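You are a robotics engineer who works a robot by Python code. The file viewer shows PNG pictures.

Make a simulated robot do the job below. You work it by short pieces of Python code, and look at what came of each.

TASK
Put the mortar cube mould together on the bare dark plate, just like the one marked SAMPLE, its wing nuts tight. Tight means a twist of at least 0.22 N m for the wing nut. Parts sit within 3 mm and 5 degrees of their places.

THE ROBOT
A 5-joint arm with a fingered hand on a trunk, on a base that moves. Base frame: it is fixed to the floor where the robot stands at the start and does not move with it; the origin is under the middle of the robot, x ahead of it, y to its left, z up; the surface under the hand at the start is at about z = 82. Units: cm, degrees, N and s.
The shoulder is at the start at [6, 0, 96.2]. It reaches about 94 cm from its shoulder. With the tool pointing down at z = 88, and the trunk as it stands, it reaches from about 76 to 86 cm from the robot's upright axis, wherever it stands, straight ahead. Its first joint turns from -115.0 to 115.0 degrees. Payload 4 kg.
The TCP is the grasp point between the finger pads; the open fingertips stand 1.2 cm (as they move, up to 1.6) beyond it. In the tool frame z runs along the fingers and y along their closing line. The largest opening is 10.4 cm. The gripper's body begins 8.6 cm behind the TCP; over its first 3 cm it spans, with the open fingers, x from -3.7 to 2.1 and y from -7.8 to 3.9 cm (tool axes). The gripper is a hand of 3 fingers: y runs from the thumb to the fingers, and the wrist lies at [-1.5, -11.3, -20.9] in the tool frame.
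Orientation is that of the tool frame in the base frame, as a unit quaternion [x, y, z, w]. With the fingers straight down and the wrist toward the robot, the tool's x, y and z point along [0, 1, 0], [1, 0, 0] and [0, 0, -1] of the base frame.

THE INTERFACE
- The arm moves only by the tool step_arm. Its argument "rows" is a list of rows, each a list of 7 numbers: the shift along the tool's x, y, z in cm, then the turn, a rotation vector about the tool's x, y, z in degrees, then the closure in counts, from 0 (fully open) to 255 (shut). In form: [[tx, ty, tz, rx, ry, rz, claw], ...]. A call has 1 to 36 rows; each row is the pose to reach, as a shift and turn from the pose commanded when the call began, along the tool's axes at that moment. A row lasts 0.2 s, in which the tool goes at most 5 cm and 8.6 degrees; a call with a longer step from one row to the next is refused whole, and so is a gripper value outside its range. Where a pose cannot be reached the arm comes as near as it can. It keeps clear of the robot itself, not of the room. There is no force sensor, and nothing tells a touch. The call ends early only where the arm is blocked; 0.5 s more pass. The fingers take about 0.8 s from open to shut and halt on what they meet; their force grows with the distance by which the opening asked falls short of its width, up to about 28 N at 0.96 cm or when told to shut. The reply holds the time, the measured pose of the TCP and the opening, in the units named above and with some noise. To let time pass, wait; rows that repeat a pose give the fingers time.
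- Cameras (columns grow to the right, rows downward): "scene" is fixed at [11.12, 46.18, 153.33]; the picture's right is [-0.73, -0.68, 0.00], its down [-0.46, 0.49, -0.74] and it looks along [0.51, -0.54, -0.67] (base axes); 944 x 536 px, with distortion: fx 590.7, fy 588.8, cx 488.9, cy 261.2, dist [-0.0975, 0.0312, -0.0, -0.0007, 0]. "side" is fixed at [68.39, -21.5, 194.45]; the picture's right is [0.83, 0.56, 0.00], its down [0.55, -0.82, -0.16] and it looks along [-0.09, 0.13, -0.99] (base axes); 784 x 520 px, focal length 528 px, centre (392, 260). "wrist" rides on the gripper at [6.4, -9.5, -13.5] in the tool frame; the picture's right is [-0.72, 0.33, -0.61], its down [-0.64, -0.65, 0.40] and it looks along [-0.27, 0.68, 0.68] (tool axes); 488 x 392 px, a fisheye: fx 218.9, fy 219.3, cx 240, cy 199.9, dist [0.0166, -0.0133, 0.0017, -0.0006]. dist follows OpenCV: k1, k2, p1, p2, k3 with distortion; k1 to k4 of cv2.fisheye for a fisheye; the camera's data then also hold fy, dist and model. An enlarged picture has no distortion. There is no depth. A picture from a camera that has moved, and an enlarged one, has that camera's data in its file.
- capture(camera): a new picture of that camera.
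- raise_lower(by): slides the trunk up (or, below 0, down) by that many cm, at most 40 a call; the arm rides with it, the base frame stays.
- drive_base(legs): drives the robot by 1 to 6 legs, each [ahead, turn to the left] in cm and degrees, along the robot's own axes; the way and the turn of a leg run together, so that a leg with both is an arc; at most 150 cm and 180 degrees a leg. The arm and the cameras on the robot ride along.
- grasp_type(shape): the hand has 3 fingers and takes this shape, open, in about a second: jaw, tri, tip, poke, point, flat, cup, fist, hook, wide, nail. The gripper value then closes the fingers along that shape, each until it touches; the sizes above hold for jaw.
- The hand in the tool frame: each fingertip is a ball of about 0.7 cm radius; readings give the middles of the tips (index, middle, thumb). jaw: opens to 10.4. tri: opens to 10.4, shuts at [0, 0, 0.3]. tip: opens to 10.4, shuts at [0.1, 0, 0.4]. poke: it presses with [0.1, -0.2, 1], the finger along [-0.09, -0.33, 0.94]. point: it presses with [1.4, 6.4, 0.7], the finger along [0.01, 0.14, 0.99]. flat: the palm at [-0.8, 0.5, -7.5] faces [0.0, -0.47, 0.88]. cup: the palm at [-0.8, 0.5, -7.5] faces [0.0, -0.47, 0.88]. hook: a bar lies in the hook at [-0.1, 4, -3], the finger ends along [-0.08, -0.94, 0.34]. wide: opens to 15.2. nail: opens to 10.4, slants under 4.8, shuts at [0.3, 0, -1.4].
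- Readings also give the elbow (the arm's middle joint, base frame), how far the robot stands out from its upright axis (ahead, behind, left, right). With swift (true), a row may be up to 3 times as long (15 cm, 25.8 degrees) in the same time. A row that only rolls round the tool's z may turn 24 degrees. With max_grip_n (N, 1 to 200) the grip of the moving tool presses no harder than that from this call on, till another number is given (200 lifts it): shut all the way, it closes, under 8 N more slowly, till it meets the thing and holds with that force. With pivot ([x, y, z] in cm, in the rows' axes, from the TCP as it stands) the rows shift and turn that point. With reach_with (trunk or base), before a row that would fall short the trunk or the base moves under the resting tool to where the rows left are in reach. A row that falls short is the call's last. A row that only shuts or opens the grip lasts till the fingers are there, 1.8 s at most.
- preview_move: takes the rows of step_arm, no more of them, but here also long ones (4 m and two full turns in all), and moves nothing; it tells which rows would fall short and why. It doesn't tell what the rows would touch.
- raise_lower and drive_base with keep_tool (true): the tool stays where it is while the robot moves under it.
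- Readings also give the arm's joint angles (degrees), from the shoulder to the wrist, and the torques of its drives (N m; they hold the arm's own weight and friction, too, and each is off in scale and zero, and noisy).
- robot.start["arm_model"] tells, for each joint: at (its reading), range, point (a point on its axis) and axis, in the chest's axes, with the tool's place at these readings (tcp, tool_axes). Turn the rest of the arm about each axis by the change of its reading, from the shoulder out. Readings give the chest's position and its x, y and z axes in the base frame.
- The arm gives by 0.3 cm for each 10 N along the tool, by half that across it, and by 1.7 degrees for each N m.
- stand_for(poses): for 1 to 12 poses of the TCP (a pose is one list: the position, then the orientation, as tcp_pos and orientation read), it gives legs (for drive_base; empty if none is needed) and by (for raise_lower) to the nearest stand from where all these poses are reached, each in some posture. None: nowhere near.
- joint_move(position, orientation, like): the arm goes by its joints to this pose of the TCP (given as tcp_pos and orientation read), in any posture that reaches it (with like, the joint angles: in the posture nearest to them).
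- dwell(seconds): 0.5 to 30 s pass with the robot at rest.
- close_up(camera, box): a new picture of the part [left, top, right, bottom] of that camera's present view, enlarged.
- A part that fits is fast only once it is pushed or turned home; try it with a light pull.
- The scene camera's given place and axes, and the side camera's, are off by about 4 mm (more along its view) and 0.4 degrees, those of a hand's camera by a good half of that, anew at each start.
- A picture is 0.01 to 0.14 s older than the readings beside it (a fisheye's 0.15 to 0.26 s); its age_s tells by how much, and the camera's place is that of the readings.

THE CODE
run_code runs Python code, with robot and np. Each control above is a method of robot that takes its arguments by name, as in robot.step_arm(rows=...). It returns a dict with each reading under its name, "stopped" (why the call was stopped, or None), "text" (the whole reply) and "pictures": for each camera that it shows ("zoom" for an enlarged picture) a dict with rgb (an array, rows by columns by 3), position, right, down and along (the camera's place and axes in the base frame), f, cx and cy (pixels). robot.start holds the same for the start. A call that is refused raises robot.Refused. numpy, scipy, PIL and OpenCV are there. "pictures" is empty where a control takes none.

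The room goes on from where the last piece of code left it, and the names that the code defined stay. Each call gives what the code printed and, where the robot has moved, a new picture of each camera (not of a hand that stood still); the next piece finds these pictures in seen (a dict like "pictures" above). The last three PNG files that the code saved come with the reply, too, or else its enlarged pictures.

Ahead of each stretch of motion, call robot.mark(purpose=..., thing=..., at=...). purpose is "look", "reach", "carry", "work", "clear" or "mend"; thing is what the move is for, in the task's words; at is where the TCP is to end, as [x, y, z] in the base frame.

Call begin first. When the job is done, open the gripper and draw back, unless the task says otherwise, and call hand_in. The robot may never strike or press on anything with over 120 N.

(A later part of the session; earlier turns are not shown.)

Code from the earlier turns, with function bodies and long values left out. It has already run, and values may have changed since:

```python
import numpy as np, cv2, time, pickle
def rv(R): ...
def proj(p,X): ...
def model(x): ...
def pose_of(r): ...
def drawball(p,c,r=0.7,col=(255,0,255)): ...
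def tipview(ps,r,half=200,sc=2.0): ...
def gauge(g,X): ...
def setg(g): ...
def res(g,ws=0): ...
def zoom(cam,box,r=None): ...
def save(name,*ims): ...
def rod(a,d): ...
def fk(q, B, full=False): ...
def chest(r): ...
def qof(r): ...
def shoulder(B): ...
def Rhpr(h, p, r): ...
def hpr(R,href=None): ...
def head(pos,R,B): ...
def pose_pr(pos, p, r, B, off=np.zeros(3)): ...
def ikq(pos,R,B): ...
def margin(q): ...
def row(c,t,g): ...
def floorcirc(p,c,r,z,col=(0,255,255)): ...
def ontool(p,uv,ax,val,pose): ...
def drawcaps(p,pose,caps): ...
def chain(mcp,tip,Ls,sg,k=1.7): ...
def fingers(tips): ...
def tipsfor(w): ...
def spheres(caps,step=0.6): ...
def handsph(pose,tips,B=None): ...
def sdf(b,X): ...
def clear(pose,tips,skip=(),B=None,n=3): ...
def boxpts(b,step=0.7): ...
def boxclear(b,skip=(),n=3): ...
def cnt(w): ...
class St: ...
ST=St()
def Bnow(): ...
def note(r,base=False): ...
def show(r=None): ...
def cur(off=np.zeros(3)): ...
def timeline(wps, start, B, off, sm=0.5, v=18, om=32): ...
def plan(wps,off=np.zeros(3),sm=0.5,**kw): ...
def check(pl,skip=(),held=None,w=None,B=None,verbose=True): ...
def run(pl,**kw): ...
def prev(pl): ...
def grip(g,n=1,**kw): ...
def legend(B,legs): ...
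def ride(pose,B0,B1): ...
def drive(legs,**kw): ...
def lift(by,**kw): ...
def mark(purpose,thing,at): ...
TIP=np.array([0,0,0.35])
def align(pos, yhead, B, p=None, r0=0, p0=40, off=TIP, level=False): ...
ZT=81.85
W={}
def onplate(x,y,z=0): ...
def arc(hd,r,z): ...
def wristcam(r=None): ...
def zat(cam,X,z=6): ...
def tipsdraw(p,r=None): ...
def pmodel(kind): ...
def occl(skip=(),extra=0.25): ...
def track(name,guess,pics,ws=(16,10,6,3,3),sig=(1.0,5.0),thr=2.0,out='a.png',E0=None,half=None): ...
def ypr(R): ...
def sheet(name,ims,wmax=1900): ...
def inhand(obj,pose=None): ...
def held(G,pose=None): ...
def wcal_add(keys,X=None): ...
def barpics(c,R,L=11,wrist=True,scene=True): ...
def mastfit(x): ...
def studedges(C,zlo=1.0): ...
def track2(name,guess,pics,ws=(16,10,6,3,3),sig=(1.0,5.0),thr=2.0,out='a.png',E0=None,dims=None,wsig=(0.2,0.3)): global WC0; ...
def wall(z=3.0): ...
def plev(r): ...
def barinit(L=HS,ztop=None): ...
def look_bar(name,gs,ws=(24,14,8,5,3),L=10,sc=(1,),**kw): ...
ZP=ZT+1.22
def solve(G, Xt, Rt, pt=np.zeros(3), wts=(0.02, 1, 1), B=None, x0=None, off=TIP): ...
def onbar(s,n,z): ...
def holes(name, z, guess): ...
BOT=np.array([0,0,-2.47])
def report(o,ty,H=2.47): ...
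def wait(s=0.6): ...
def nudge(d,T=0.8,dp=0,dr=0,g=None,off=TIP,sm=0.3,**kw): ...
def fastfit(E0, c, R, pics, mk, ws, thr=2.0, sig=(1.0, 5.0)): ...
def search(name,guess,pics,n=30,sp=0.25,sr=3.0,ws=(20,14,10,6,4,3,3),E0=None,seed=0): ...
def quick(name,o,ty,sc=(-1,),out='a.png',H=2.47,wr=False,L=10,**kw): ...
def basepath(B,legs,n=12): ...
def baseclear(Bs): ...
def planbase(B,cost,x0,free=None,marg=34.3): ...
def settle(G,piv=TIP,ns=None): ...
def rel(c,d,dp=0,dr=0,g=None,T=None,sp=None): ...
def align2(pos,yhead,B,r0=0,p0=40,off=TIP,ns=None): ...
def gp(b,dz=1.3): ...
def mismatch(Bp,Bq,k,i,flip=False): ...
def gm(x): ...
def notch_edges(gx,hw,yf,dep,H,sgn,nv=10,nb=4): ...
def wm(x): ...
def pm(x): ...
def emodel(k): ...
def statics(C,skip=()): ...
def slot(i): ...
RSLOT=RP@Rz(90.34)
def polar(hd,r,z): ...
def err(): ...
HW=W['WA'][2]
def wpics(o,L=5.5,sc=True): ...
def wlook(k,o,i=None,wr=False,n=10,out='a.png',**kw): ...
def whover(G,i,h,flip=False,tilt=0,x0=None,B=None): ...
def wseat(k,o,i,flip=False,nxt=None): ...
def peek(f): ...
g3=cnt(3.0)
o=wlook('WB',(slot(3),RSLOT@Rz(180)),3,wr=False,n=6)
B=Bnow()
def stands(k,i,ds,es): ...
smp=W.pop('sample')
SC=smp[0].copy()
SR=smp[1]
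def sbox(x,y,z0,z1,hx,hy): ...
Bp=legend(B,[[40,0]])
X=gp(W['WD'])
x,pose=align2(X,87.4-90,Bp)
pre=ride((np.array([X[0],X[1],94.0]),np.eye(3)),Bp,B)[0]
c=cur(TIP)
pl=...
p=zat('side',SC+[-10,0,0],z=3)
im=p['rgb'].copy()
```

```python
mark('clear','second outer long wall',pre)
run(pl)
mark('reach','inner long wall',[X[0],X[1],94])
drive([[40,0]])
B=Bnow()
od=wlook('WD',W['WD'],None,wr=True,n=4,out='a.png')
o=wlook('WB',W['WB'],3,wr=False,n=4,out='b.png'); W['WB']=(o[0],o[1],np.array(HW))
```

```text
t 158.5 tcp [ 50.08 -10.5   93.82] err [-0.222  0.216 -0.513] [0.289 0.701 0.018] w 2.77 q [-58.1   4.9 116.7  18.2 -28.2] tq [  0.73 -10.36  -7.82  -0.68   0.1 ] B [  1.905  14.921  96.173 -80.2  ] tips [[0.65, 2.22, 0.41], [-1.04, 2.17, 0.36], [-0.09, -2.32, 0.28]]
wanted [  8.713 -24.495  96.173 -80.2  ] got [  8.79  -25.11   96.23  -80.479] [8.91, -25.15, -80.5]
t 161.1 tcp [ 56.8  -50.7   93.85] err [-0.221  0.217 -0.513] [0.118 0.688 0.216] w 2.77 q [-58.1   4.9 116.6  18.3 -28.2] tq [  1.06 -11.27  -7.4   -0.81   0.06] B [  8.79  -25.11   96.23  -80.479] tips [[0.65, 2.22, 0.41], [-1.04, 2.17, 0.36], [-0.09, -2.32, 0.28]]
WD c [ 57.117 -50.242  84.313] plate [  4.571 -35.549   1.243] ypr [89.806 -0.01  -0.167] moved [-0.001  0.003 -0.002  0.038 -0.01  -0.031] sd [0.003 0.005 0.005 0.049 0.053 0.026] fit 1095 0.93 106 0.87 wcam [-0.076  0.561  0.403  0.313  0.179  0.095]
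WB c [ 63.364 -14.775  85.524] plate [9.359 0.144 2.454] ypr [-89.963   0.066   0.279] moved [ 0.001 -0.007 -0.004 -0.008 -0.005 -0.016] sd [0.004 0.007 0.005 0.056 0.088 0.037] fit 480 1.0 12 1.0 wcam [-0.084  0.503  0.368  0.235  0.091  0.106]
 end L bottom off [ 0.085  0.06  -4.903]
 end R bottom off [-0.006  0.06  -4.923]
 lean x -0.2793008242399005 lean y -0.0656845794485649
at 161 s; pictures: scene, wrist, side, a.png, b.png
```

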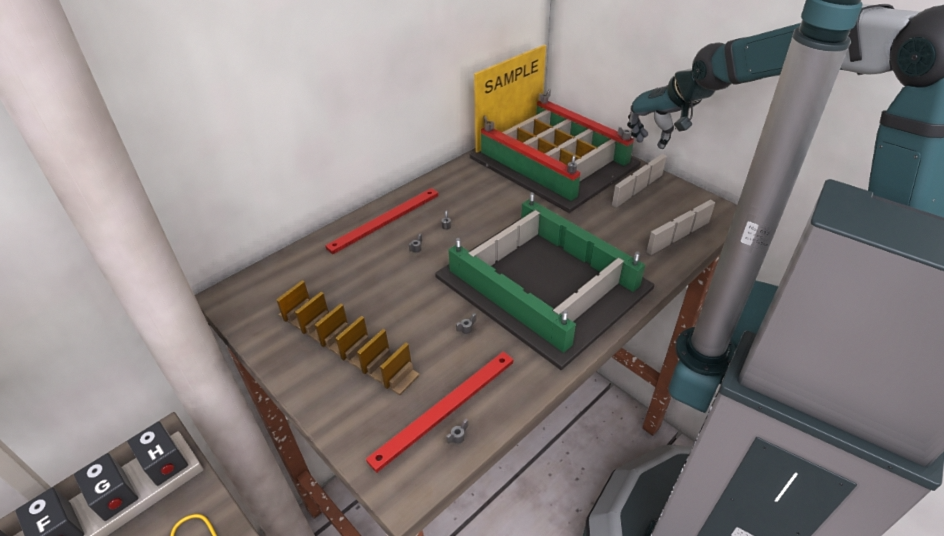

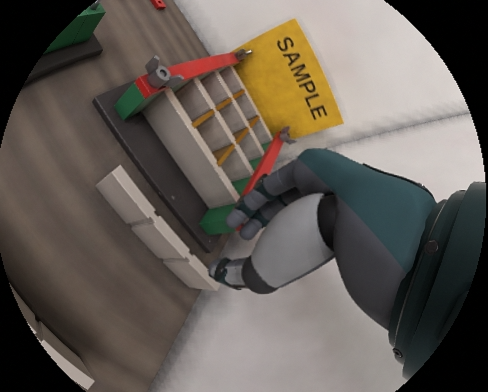

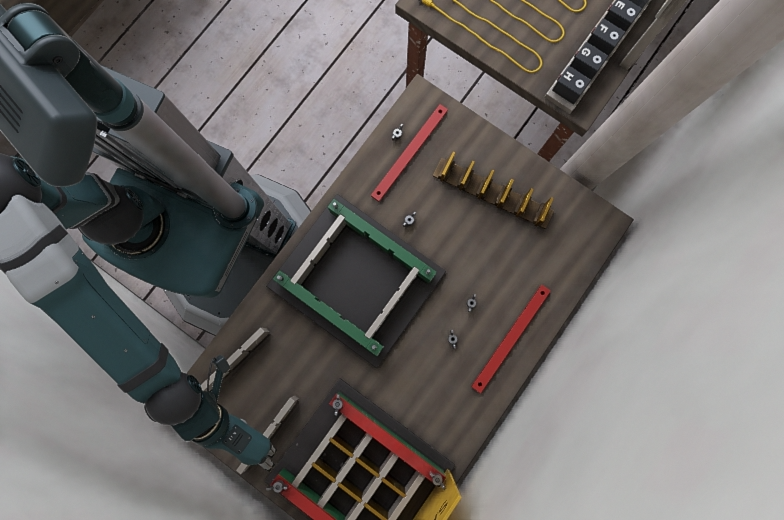

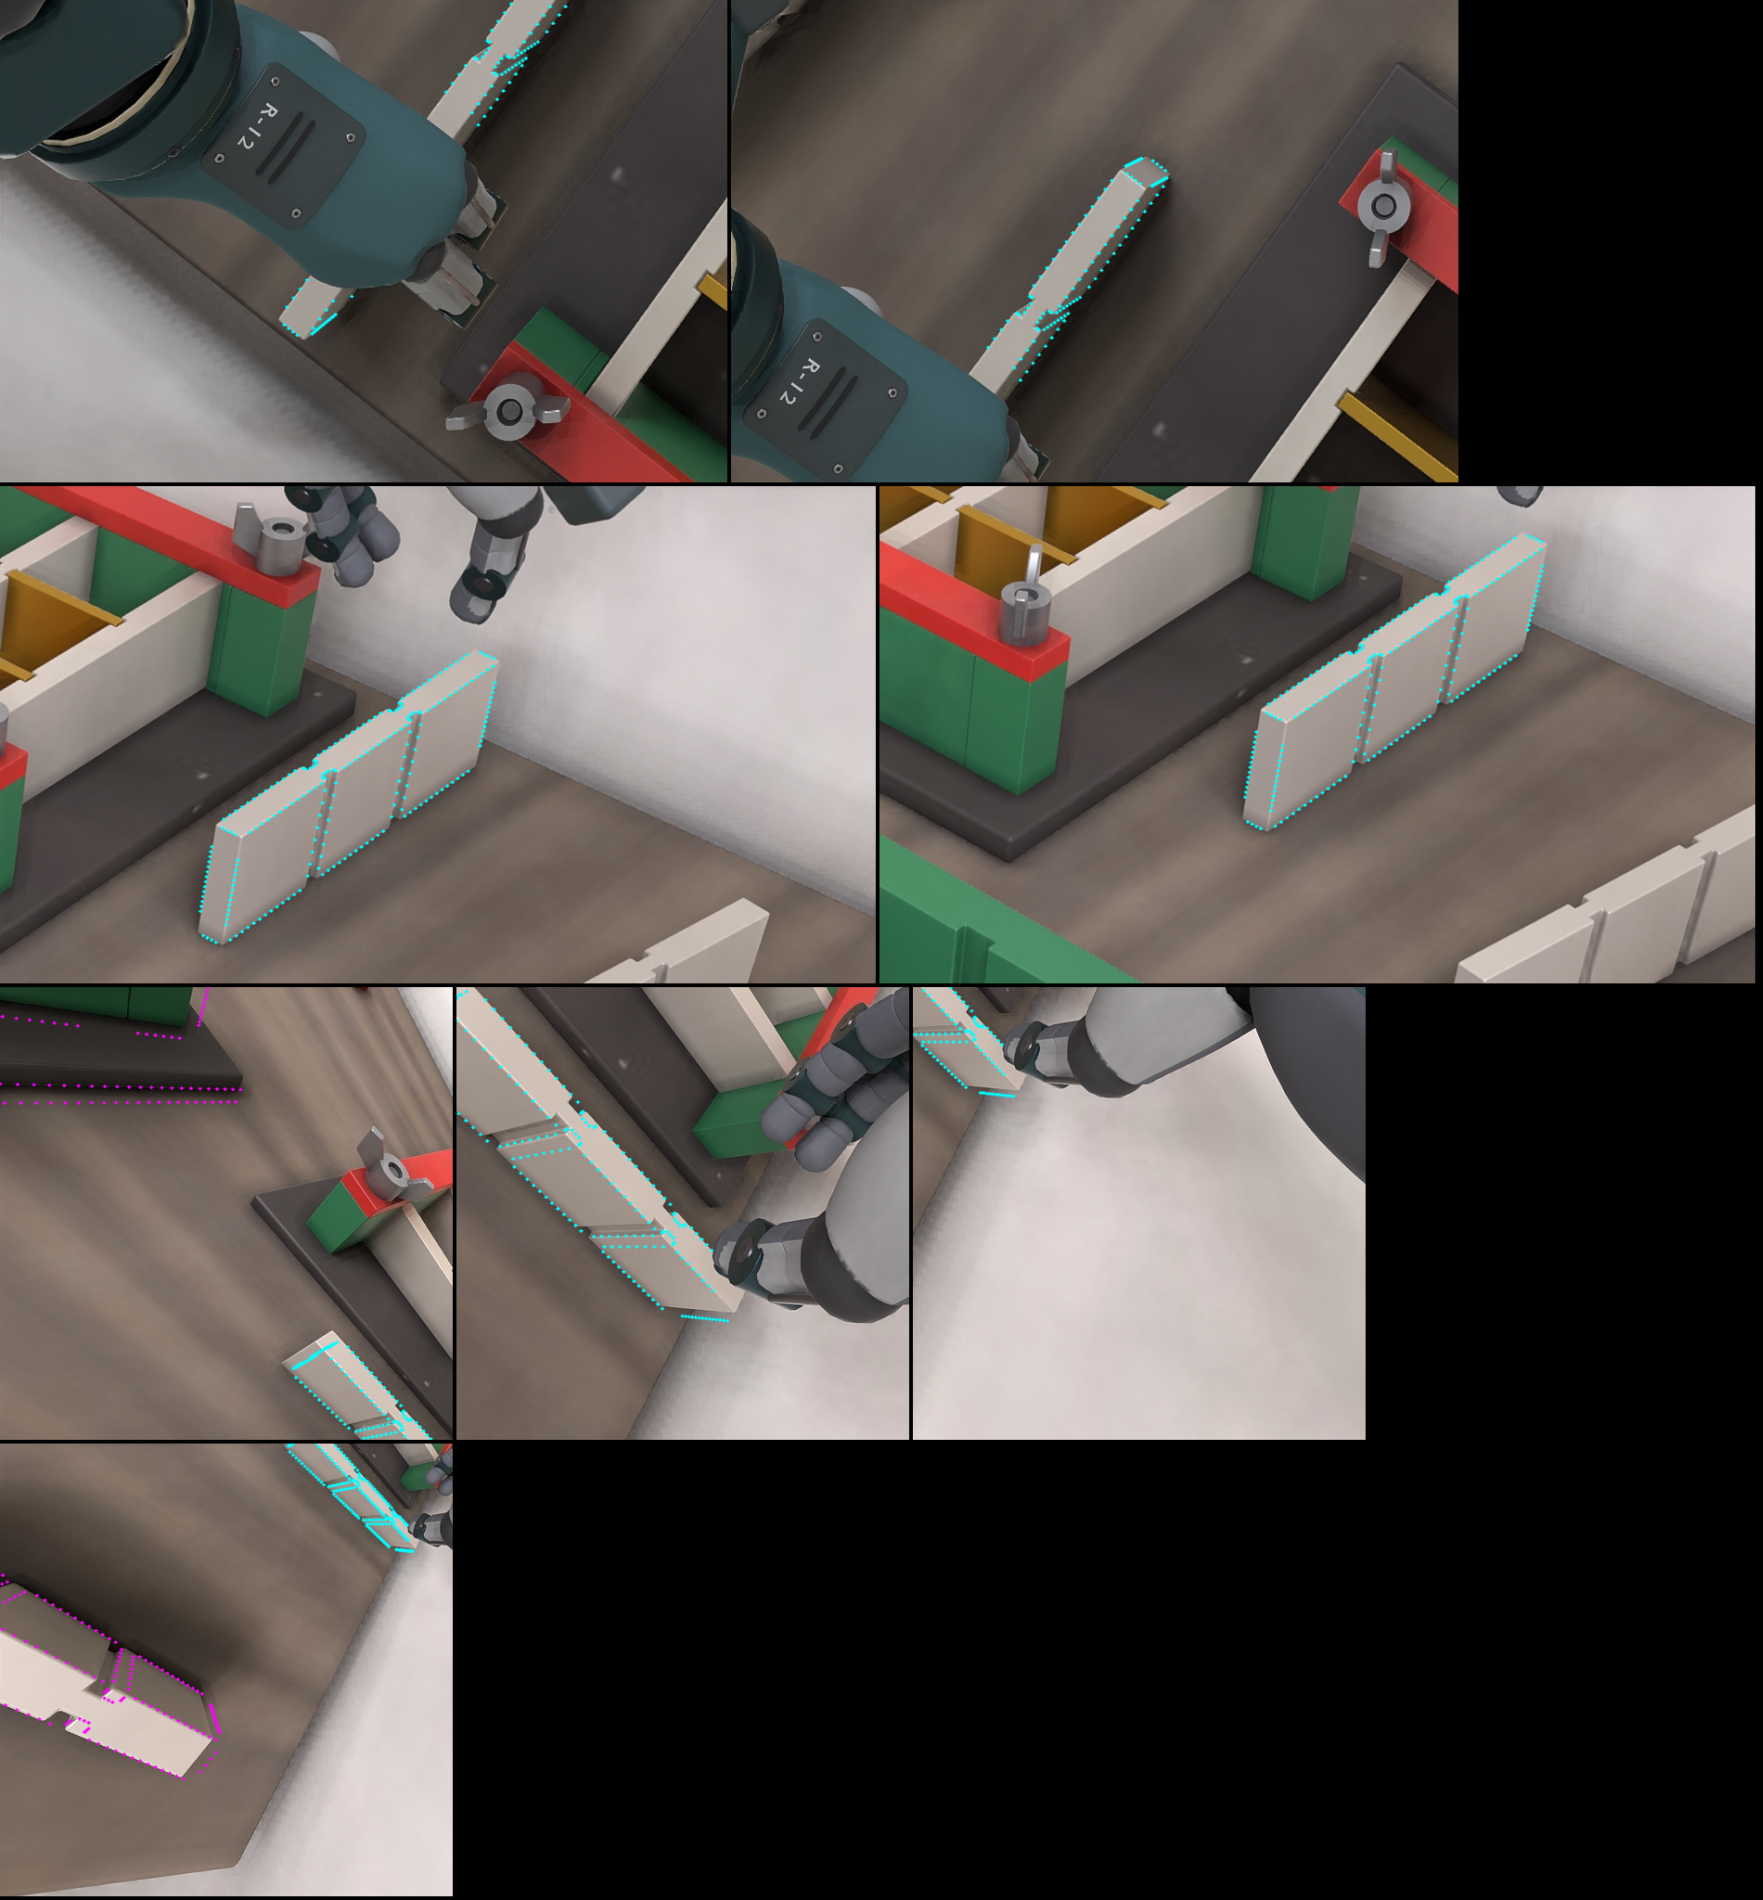

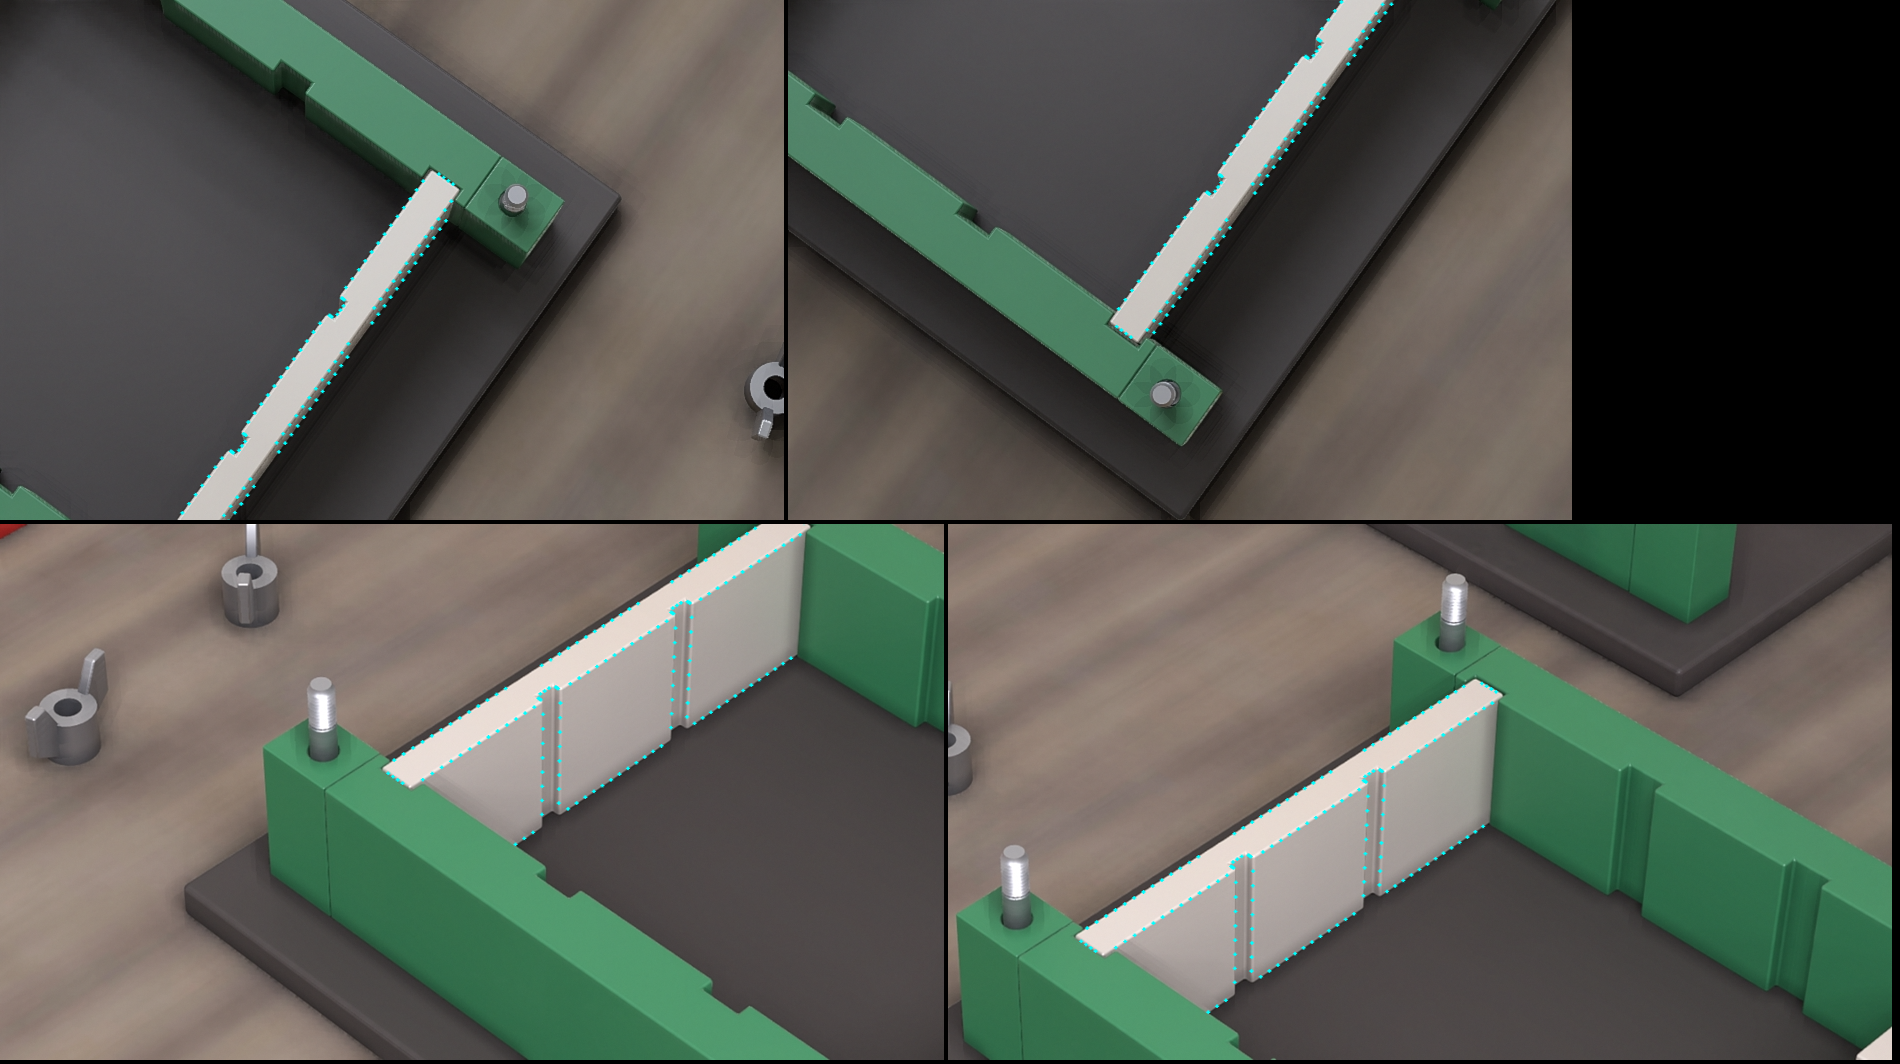

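```python
X=gp(W['WD']); x,pose=align2(X,87.45-90,B); X2=X+[0.1,-0.15,0.25]
mark('reach','inner long wall',X)
pl=plan([[X2[0],X2[1],89.5,x[0],x[1],g3],[X2[0],X2[1],X2[2],x[0],x[1],g3,0.55]],off=TIP)
check(pl)
run(pl)
grip(255,1,max_grip_n=14)
c=cur(TIP)
ob0=W.pop('WD'); G=inhand(ob0[:2],pose_of(ST.last)); print(G[0])
mark('carry','inner long wall',[57.1,-14.7,86.9])
pl=plan([rel(c,(0,0,0.8),T=0.8),[c[0],c[1]+0.3,91.5,c[3],c[4],255,0.7],[c[0]-1.5,c[1]+1,95.8,c[3],c[4],255]],off=TIP)
check(pl,held=(G[0],G[1],HW))
run(pl)
o=wlook('WD',held(G,pose_of(ST.last)),None,wr=True,n=8)
Gm=inhand(o,pose_of(ST.last)); print(G[0],Gm[0],rv(G[1].T@Gm[1]))
for d in (-34,-36,-38,-40,-42):
    Bq=legend(B,[[d,0]]); s_=whover(Gm,2,0.8,x0=[57,-14.7,92.5,41,-27],B=Bq); print(d,np.round(s_[0][:5],2),s_[1])
```

```text
rows 6 joint margin 23.1 q_end [-58.715  12.074 122.278   4.877 -27.482] hand [(0.83, 'WD', 4), (1.9, 'sm_nut-1-1', 2), (3.08, 'table', 5), (3.11, 'sm_plate', 5), (3.16, 'sm_bar-1', 4)] held []
t 162.7 tcp [ 57.24 -50.13  85.73] err [ 0.026  0.157 -0.467] [0.133 0.747 0.247] w 2.77 q [-58.8  12.6 122.3   5.  -27.6] tq [  0.56 -12.07  -7.25  -0.82   0.05] B [  8.785 -25.12   96.23  -80.476] tips [[0.65, 2.22, 0.41], [-1.04, 2.17, 0.36], [-0.09, -2.32, 0.28]]
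t 164.0 tcp [ 57.25 -50.14  85.68] err [ 0.036  0.147 -0.517] [0.133 0.747 0.247] w 0.76 q [-58.8  12.6 122.3   4.9 -27.6] tq [  0.08 -12.76  -7.26  -0.96   0.09] B [  8.79  -25.127  96.23  -80.476] tips [[0.61, 1.12, 0.43], [-1.12, 1.14, 0.39], [0.07, -1.12, 0.31]]
[ 0.312 -0.125  1.335]
rows 10 joint margin 18.5 q_end [-59.159   0.481 118.097  20.652 -27.465] hand [(2.55, 'sm_nut-1-1', 0), (3.11, 'table', 0), (3.85, 'sm_bar-1', 0), (4.31, 'sm_plate', 0), (7.67, 'sm_body', 6)] held [(0.53, 'table', 0), (1.54, 'wallR', 0), (4.43, 'sm_plate', 0), (5.53, 'sm_nut-1-1', 6), (6.62, 'sm_nut1-1', 7)]
t 166.6 tcp [ 55.49 -49.21  95.65] err [-0.224  0.077 -0.484] [ 0.28   0.592 -0.162] w 0.56 q [-59.1   0.6 118.4  20.9 -27.4] tq [  0.5  -10.7   -9.26  -1.03   0.07] B [  8.795 -25.13   96.23  -80.475] tips [[0.47, 1.13, 0.44], [-1.12, 1.14, 0.39], [0.1, -1.16, 0.32]]
WD c [ 55.474 -49.34   94.362] plate [  2.892 -34.715  11.292] ypr [88.118  1.437 -0.13 ] moved [-0.005 -0.011 -0.013  0.048  0.11   0.005] sd [0.003 0.007 0.007 0.063 0.063 0.029] fit 645 0.96 253 0.76 wcam [-0.102  0.467  0.273  0.469  0.039  0.139]
[ 0.312 -0.125  1.335] [ 0.258 -0.013  1.269] [ 0.208  1.621 -1.706]
-34 [ 57.11 -14.57  92.19  39.52 -25.33] [ 0.074  0.    -0.   ]
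-36 [ 57.36 -14.58  92.18  35.43 -27.32] [ 4.341  0.005 -0.004]
-38 [ 57.56 -14.59  92.16  32.25 -29.18] [ 7.684  0.009 -0.006]
-40 [ 57.72 -14.59  92.13  29.71 -30.93] [10.38   0.011 -0.007]
-42 [ 57.85 -14.6   92.11  27.63 -32.6 ] [12.605  0.012 -0.008]
at 167 s; pictures: scene, wrist, side, a.png
```

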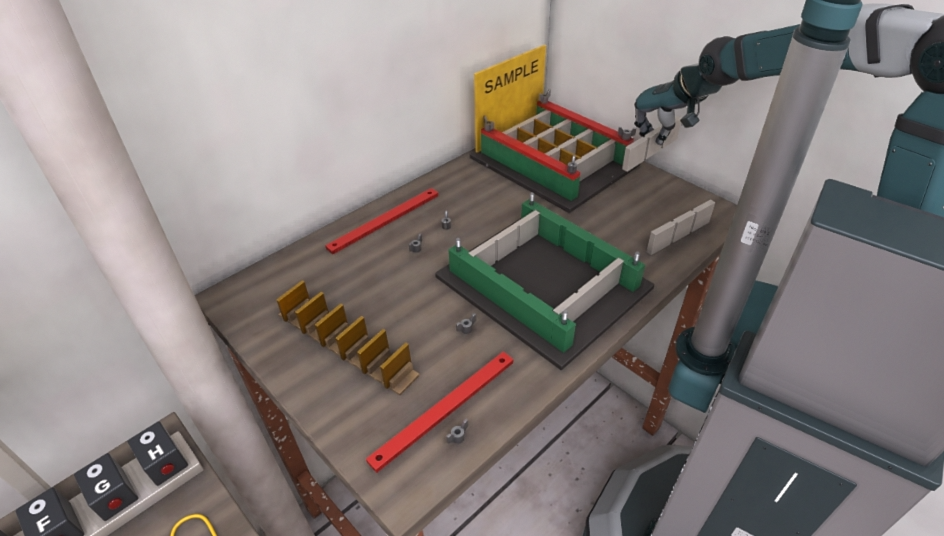

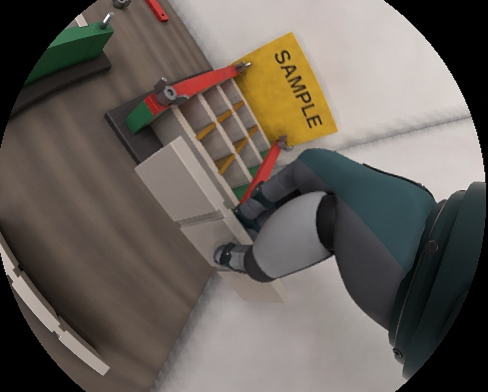

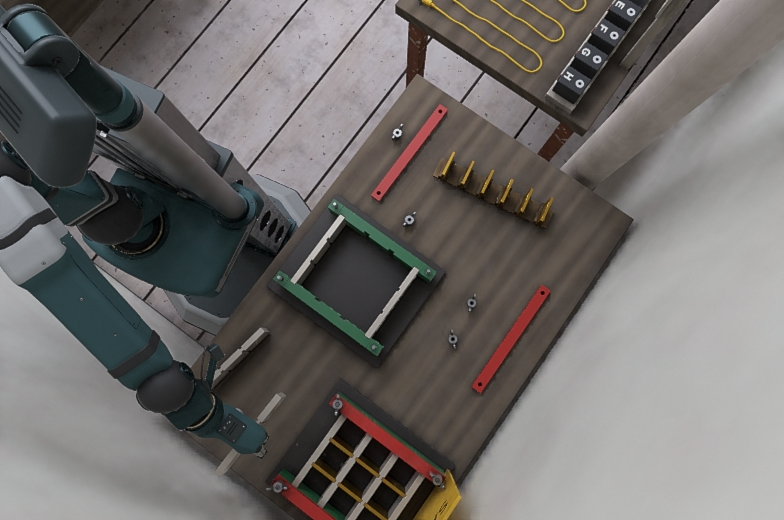

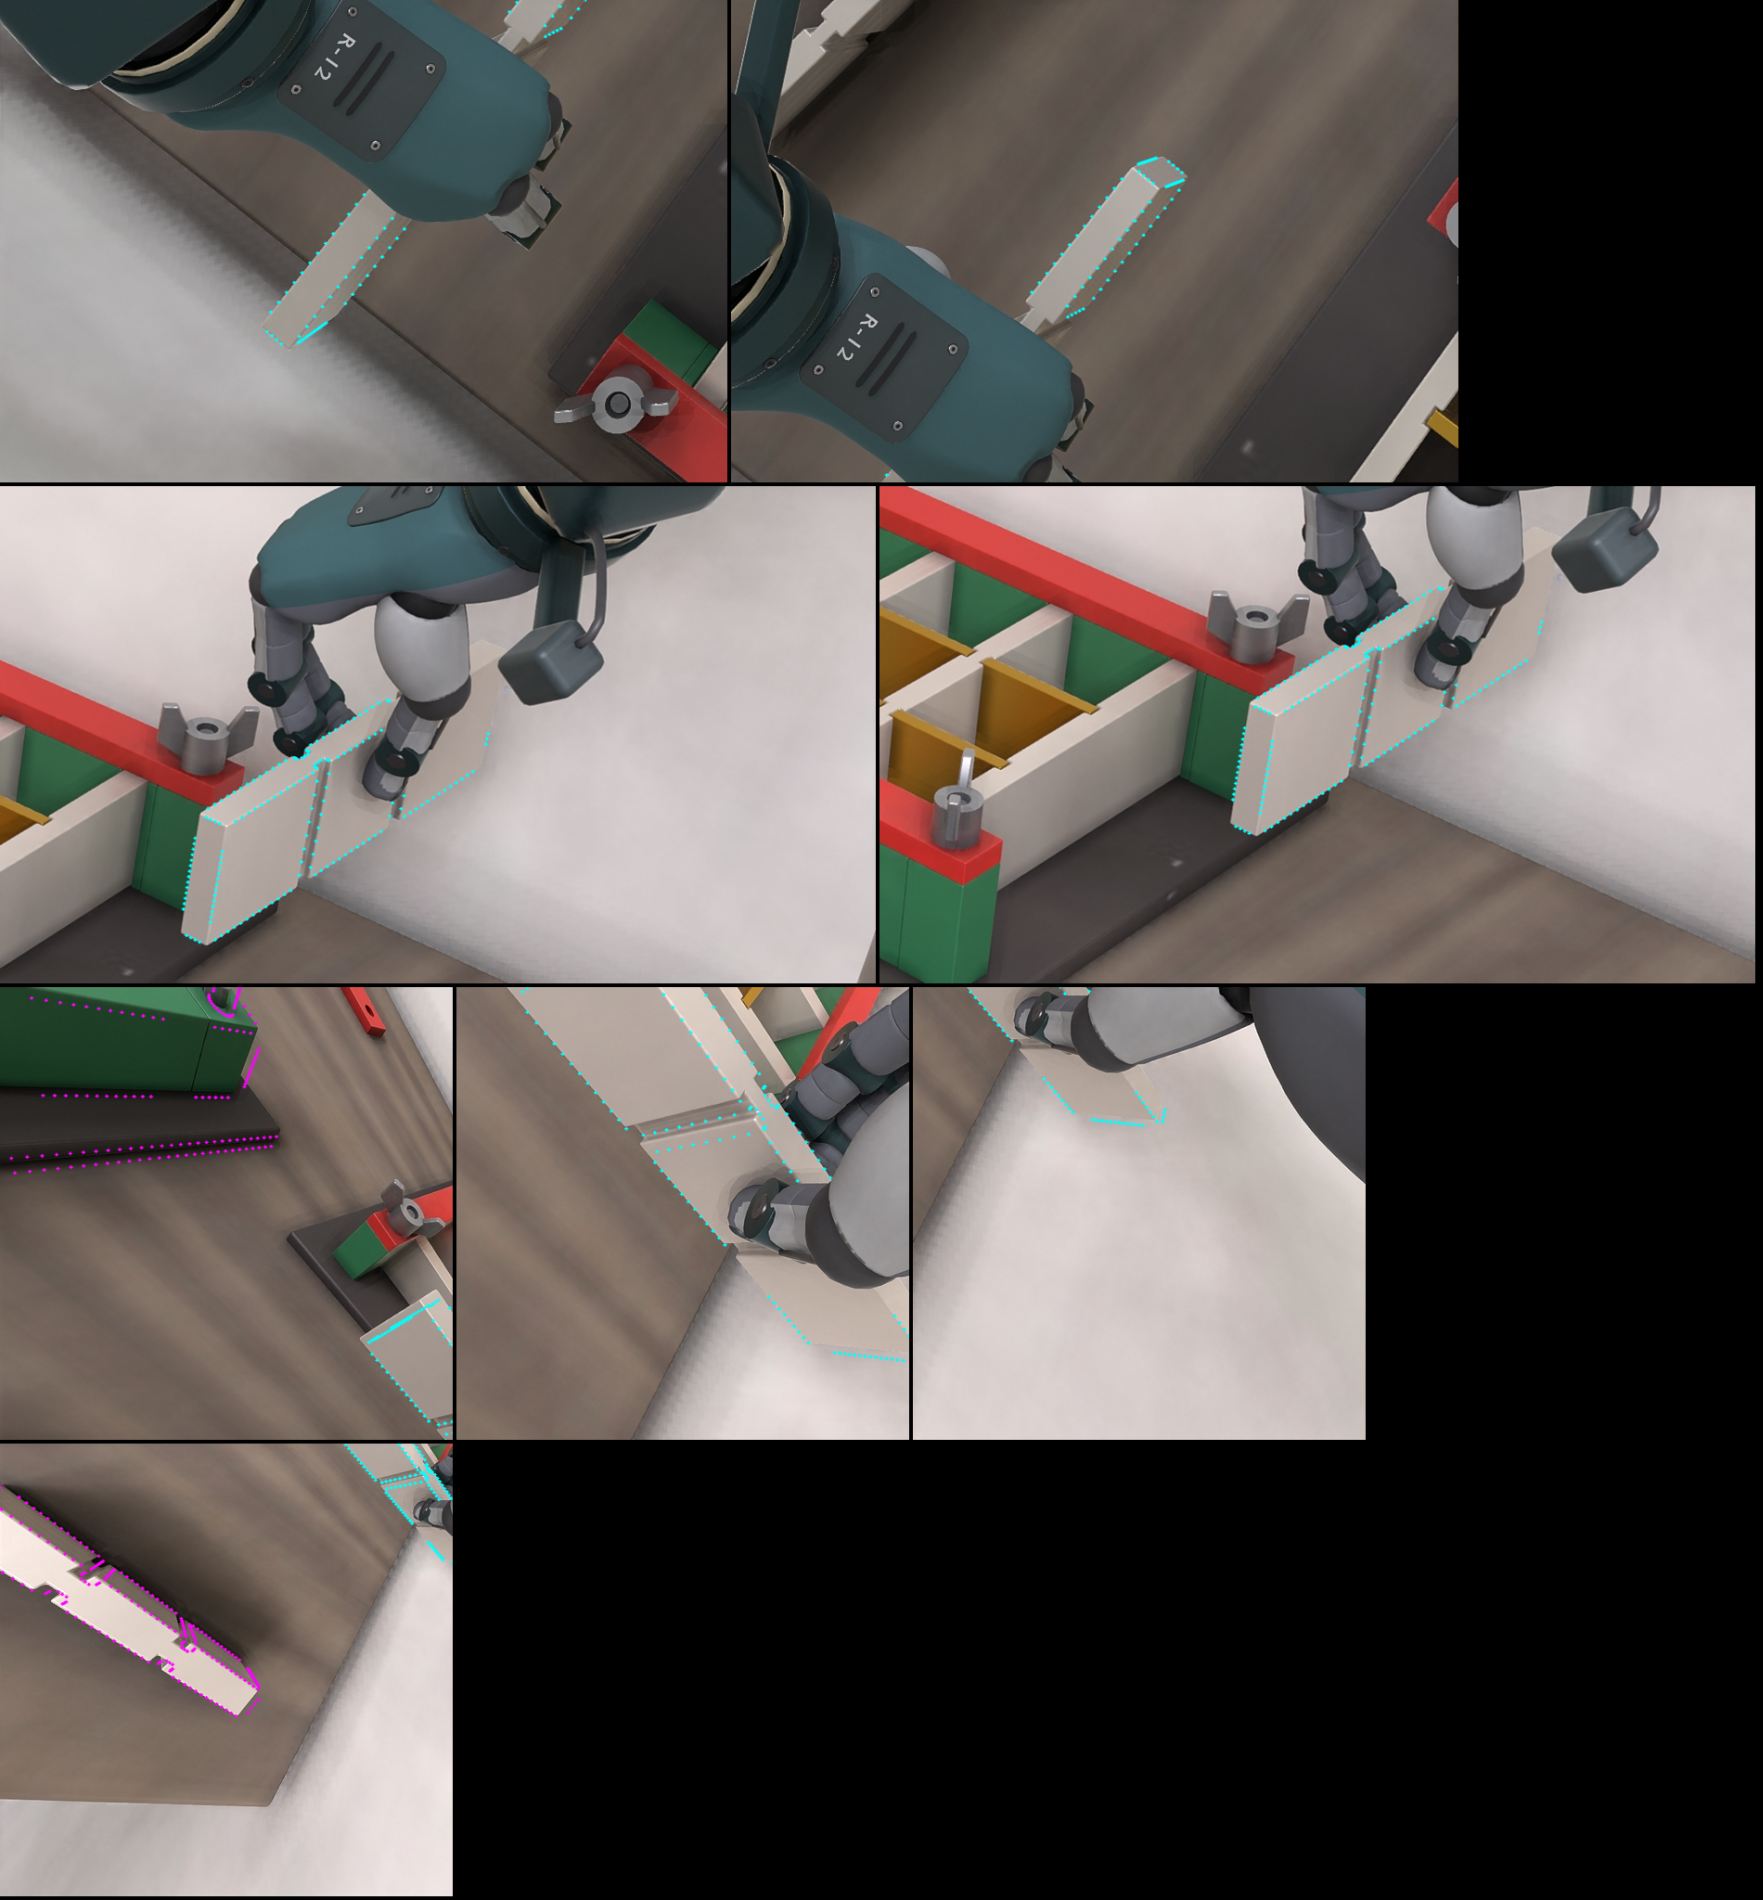

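```python
def resync(e): ST.cmd=(ST.cmd[0]+np.array(e,float),ST.cmd[1])
resync([-0.1,0.12,-0.42])
drive([[-34.4,0]])
B=Bnow()
Gc=inhand(held(Gm,pose_of(ST.last)))
s_=solve(Gc,slot(2)+[0,0,2.47+0.75],RSLOT,pt=BOT,wts=(0.3,0.3,1),x0=[57,-14.7,92.5,41,-27]); x=np.array(s_[0][:5]); print(x,s_[1],cur(TIP))
pl=plan([[x[0]-0.5,x[1],x[2]+1.5,x[3],x[4],255],list(x)+[255,0.4]],off=TIP)
check(pl,held=(Gc[0],Gc[1],HW))
run(pl); wait(0.5)
o=wlook('WD',held(Gc),2,wr=True,n=8)
```

```text
wanted [  3.103   8.796  96.23  -80.475] got [  3.01    8.42   96.19  -80.247] [3.11, 8.58, -79.9]
t 169.0 tcp [ 49.88 -15.47  95.53] err [-0.123 -0.044 -0.064] [ 0.198  0.697 -0.243] w 0.61 q [-59.1   0.7 118.4  20.9 -27.4] tq [  0.34 -11.23  -9.15  -1.06   0.11] B [  3.01    8.42   96.19  -80.247] tips [[0.65, 1.12, 0.47], [-1.12, 1.14, 0.39], [-0.03, -1.12, 0.32]]
[ 57.231 -14.519  92.207  40.32  -25.437] [ 0.036  0.131 -0.009] [ 50.007 -15.532  95.26   40.775 -27.337]
rows 6 joint margin 19.7 q_end [-62.76   13.171 108.461  18.052 -25.437] hand [(5.6, 'WB', 5), (7.81, 'G1', 5), (7.82, 'G2', 5), (7.85, 'WA', 0), (8.21, 'plate', 5)] held [(0.73, 'G1', 5), (0.77, 'G2', 5), (5.1, 'WB', 5), (5.95, 'WA', 0), (7.35, 'plate', 2)]
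t 170.6 tcp [ 57.14 -14.53  92.54] err [-0.084 -0.108 -0.003] [ 0.344  0.604 -0.388] w 0.61 q [-62.6  13.1 108.3  19.  -25.2] tq [  0.32 -15.28  -8.79  -1.15   0.13] B [  3.015   8.4    96.19  -80.25 ] tips [[0.65, 1.12, 0.47], [-1.12, 1.14, 0.39], [-0.03, -1.12, 0.32]]
t 171.1 tcp [ 57.13 -14.51  92.55] err [-0.094 -0.088  0.007] [ 0.266  0.522 -0.377] w 0.61 q [-62.6  13.1 108.3  18.9 -25.2] tq [  0.42 -15.31  -8.77  -1.02   0.1 ] B [  3.017   8.393  96.19  -80.251] tips [[0.65, 1.12, 0.47], [-1.12, 1.14, 0.39], [-0.03, -1.12, 0.32]]
WD c [ 57.046 -14.265  91.232] plate [3.026 0.395 8.162] ypr [92.678 -0.818  0.24 ] moved [-0.009  0.002 -0.034  0.222  0.228 -0.055] sd [0.003 0.005 0.006 0.06  0.055 0.031] fit 720 0.92 891 0.91 wcam [-0.018  0.321  0.302  0.21  -0.012  0.066]
 end L bottom off [-0.413  0.333  0.917]
 end R bottom off [0.284 0.353 0.673]
 lean x 0.278421670377166 lean y -0.8054053409709544
at 171 s; pictures: scene, wrist, side, a.png
```

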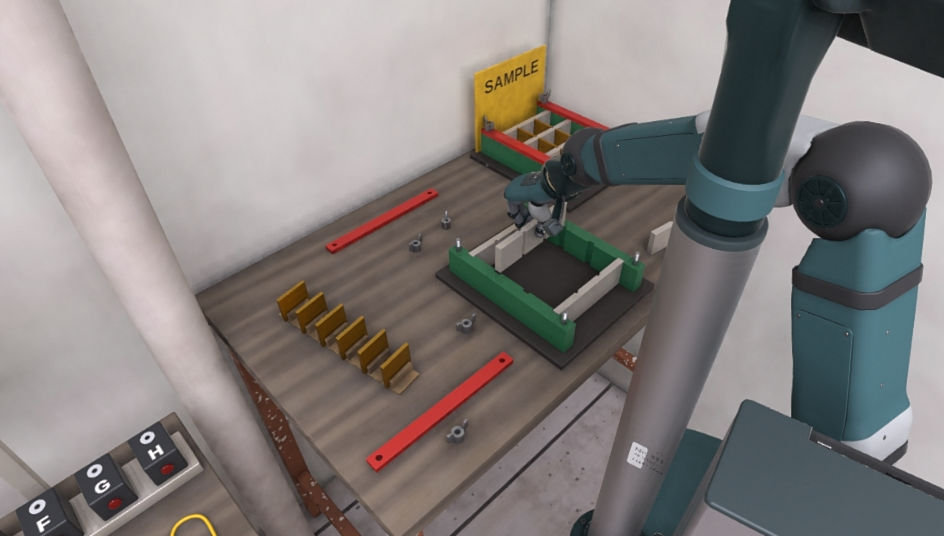

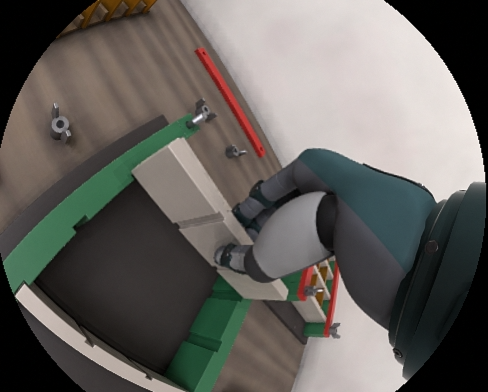

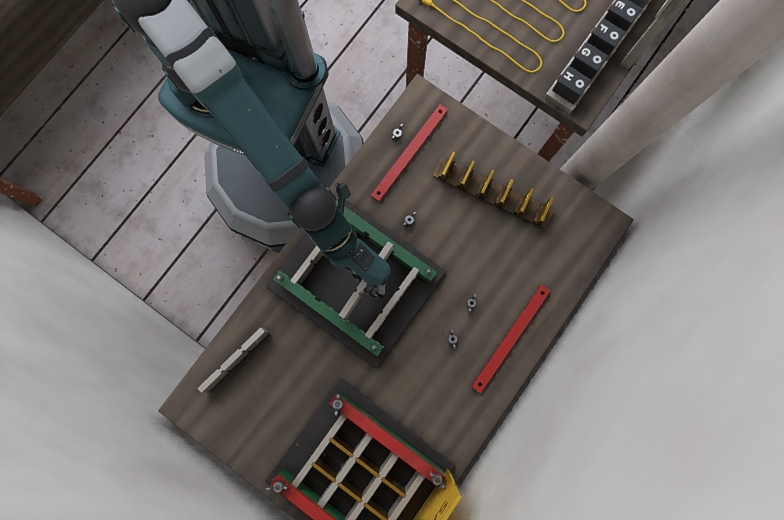

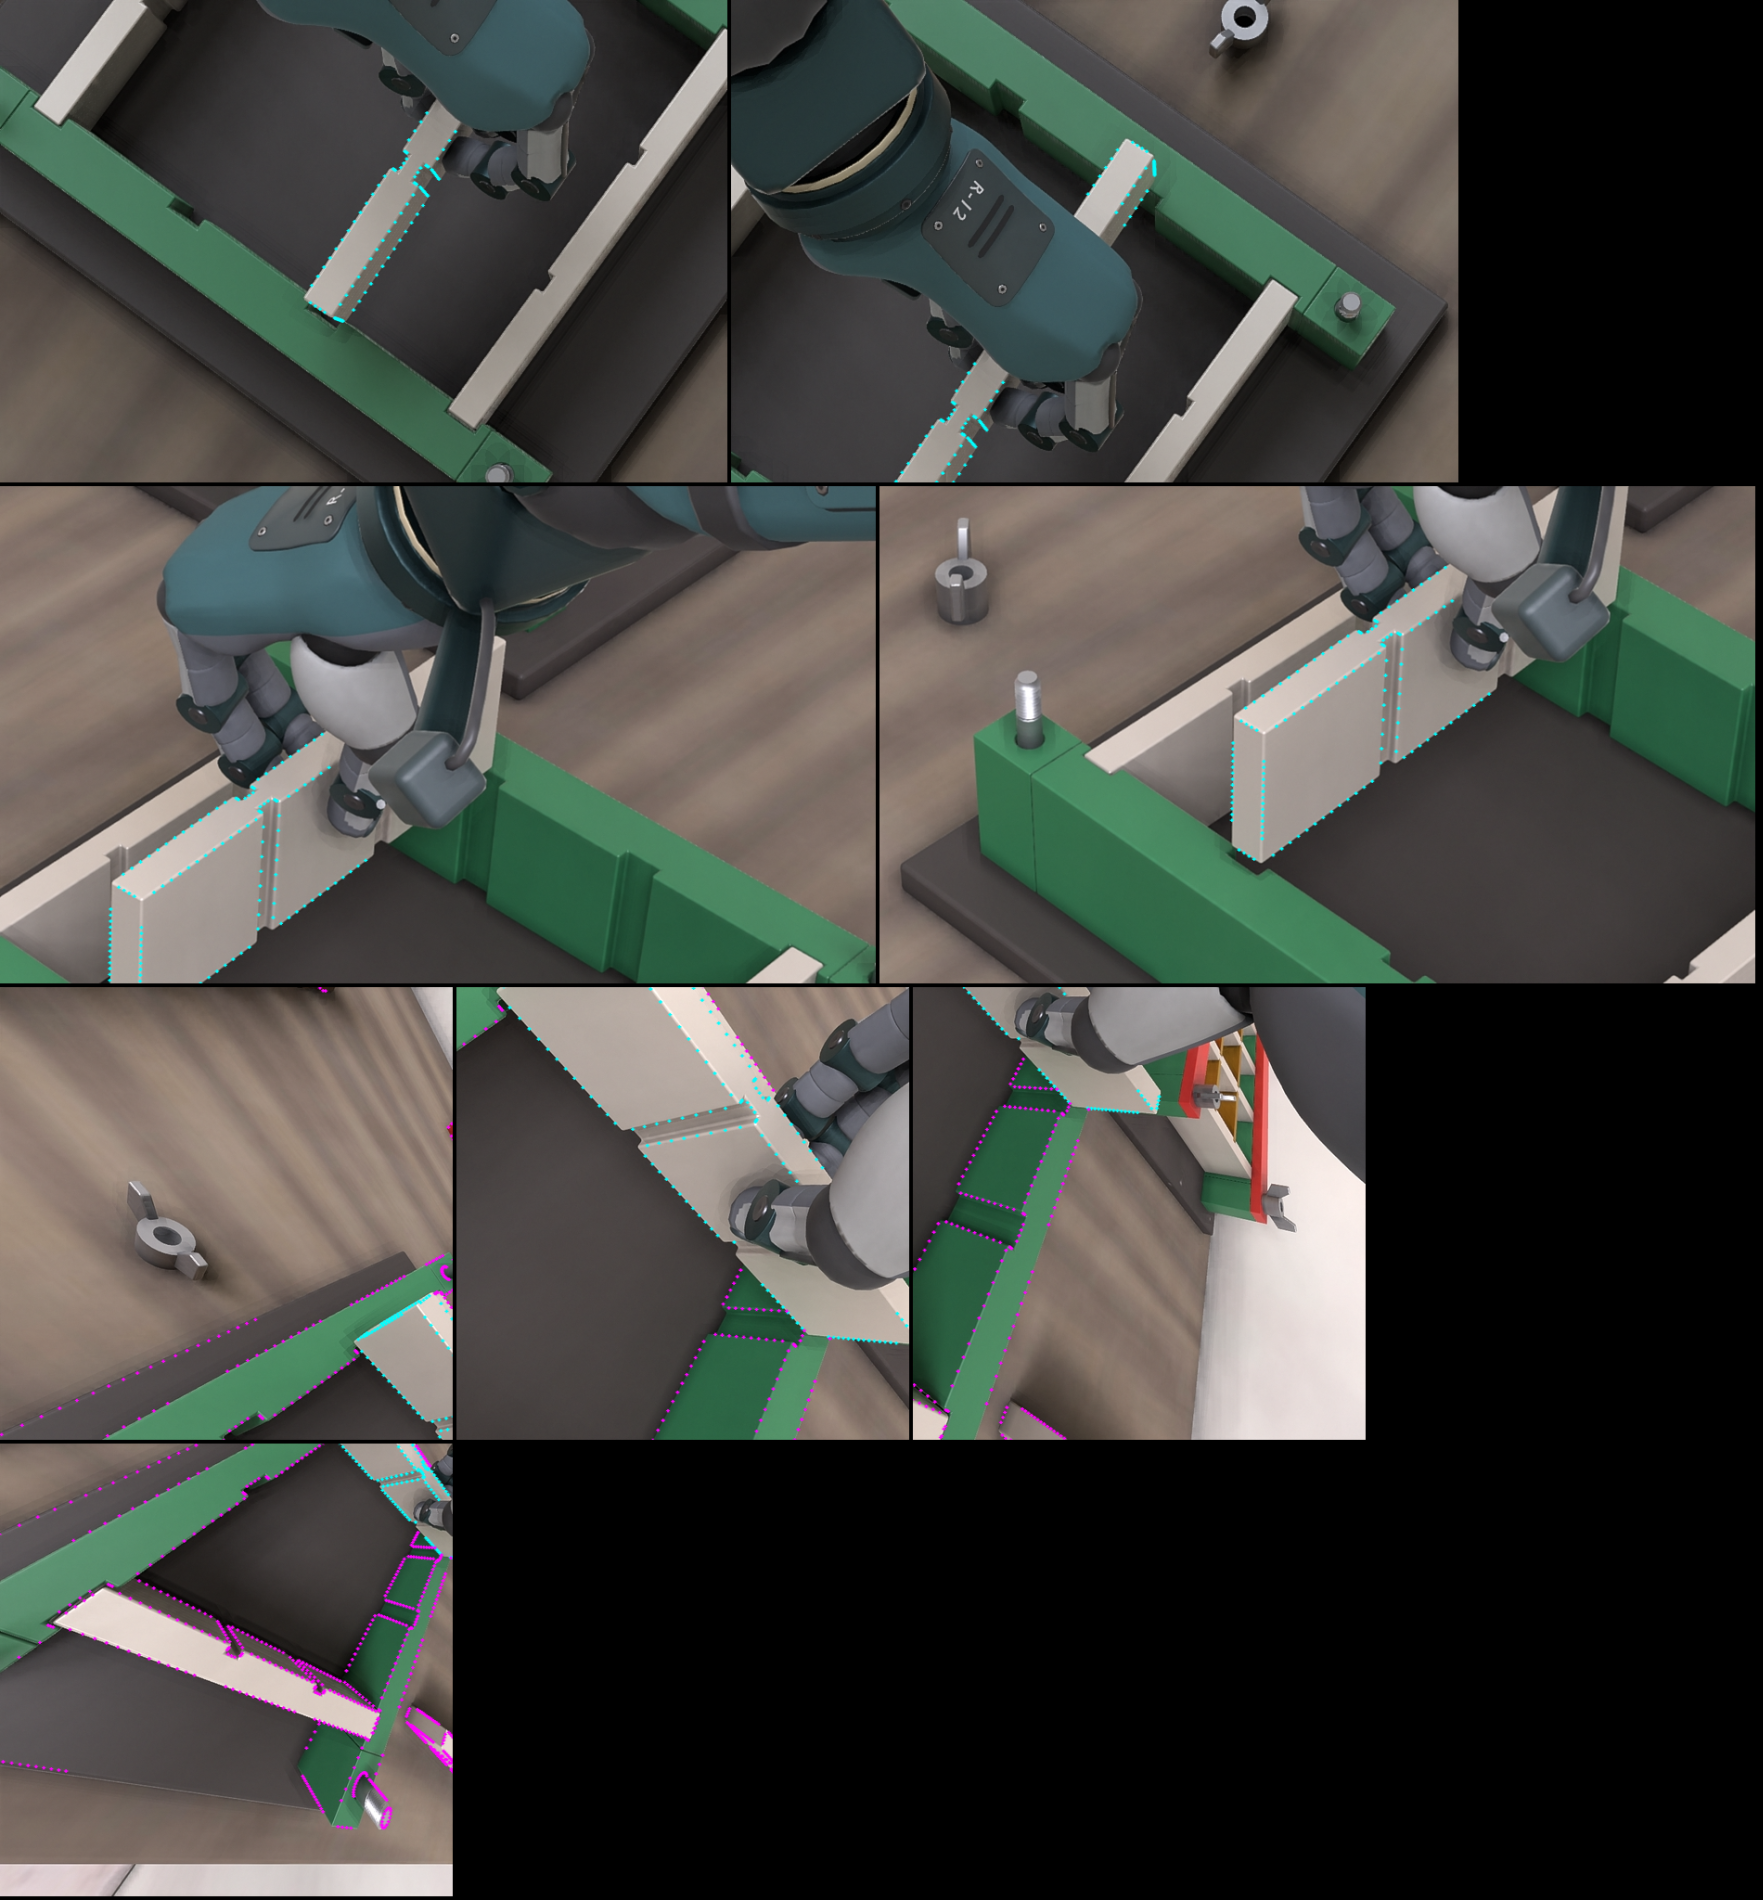

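```python
Gc=inhand(o)
for wts in ((0.3,0.3,1),(0.5,0.2,1),(0.2,0.5,1),(0.3,0.3,0.5)):
    s_=solve(Gc,slot(2)+[0,0,2.47+0.6],RSLOT,pt=BOT,wts=wts); print(wts,np.round(s_[0][:5],2),s_[1])
for d in (-1.5,-2.5,-3.5):
    s_=solve(Gc,slot(2)+[0,0,2.47+0.6],RSLOT,pt=BOT,wts=(0.3,0.3,1),B=legend(B,[[d,0]])); print(d,np.round(s_[0][:5],2),s_[1])
```

```text
(0.3, 0.3, 1) [ 57.22 -14.94  92.01  40.73 -23.26] [-0.561 -2.051  0.143]
(0.5, 0.2, 1) [ 57.25 -14.96  92.01  40.23 -23.19] [-0.098 -2.235  0.069]
(0.2, 0.5, 1) [ 57.11 -14.9   92.01  42.72 -23.38] [-2.445 -1.423  0.284]
(0.3, 0.3, 0.5) [ 57.23 -14.93  92.01  40.75 -23.67] [-0.498 -1.791  0.5  ]
-1.5 [ 57.23 -14.89  92.01  40.78 -24.76] [-0.333 -1.1    0.077]
-2.5 [ 57.25 -14.85  92.02  40.8  -25.72] [-0.159 -0.495  0.035]
-3.5 [ 57.26 -14.82  92.02  40.8  -26.67] [ 0.032  0.094 -0.007]
at 171 s; pictures: none, as the robot has not moved
```

```python
s_=solve(Gc,slot(2)+[0,0,2.47+0.55],RSLOT,pt=BOT,wts=(0.3,0.3,1)); x=np.array(s_[0][:5])
run(plan([list(x)+[255,-0.8]],off=TIP,sm=0.3))
o=wlook('WD',held(Gc),2,wr=True,n=6)
```

```text
t 172.7 tcp [ 57.05 -14.72  92.29] err [-0.161  0.133 -0.006] [ 0.227  0.59  -0.177] w 0.66 q [-62.1  13.3 108.6  18.  -23.2] tq [  0.15 -14.44  -9.1   -1.02   0.07] B [  3.017   8.39   96.19  -80.252] tips [[0.65, 1.12, 0.47], [-1.12, 1.14, 0.39], [0.1, -1.09, 0.34]]
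WD c [ 57.104 -14.628  90.973] plate [3.099 0.034 7.903] ypr [89.242 -1.455 -0.512] moved [ 0.009 -0.003  0.012 -0.11  -0.184 -0.055] sd [0.003 0.005 0.006 0.059 0.059 0.029] fit 738 0.93 881 0.92 wcam [-0.127  0.447  0.437  0.171 -0.073  0.263]
 end L bottom off [0.207 0.006 0.754]
 end R bottom off [-0.121  0.013  0.32 ]
 lean x -0.5314945649424816 lean y -1.4477438496777126
at 173 s; pictures: scene, wrist, side, a.png
```

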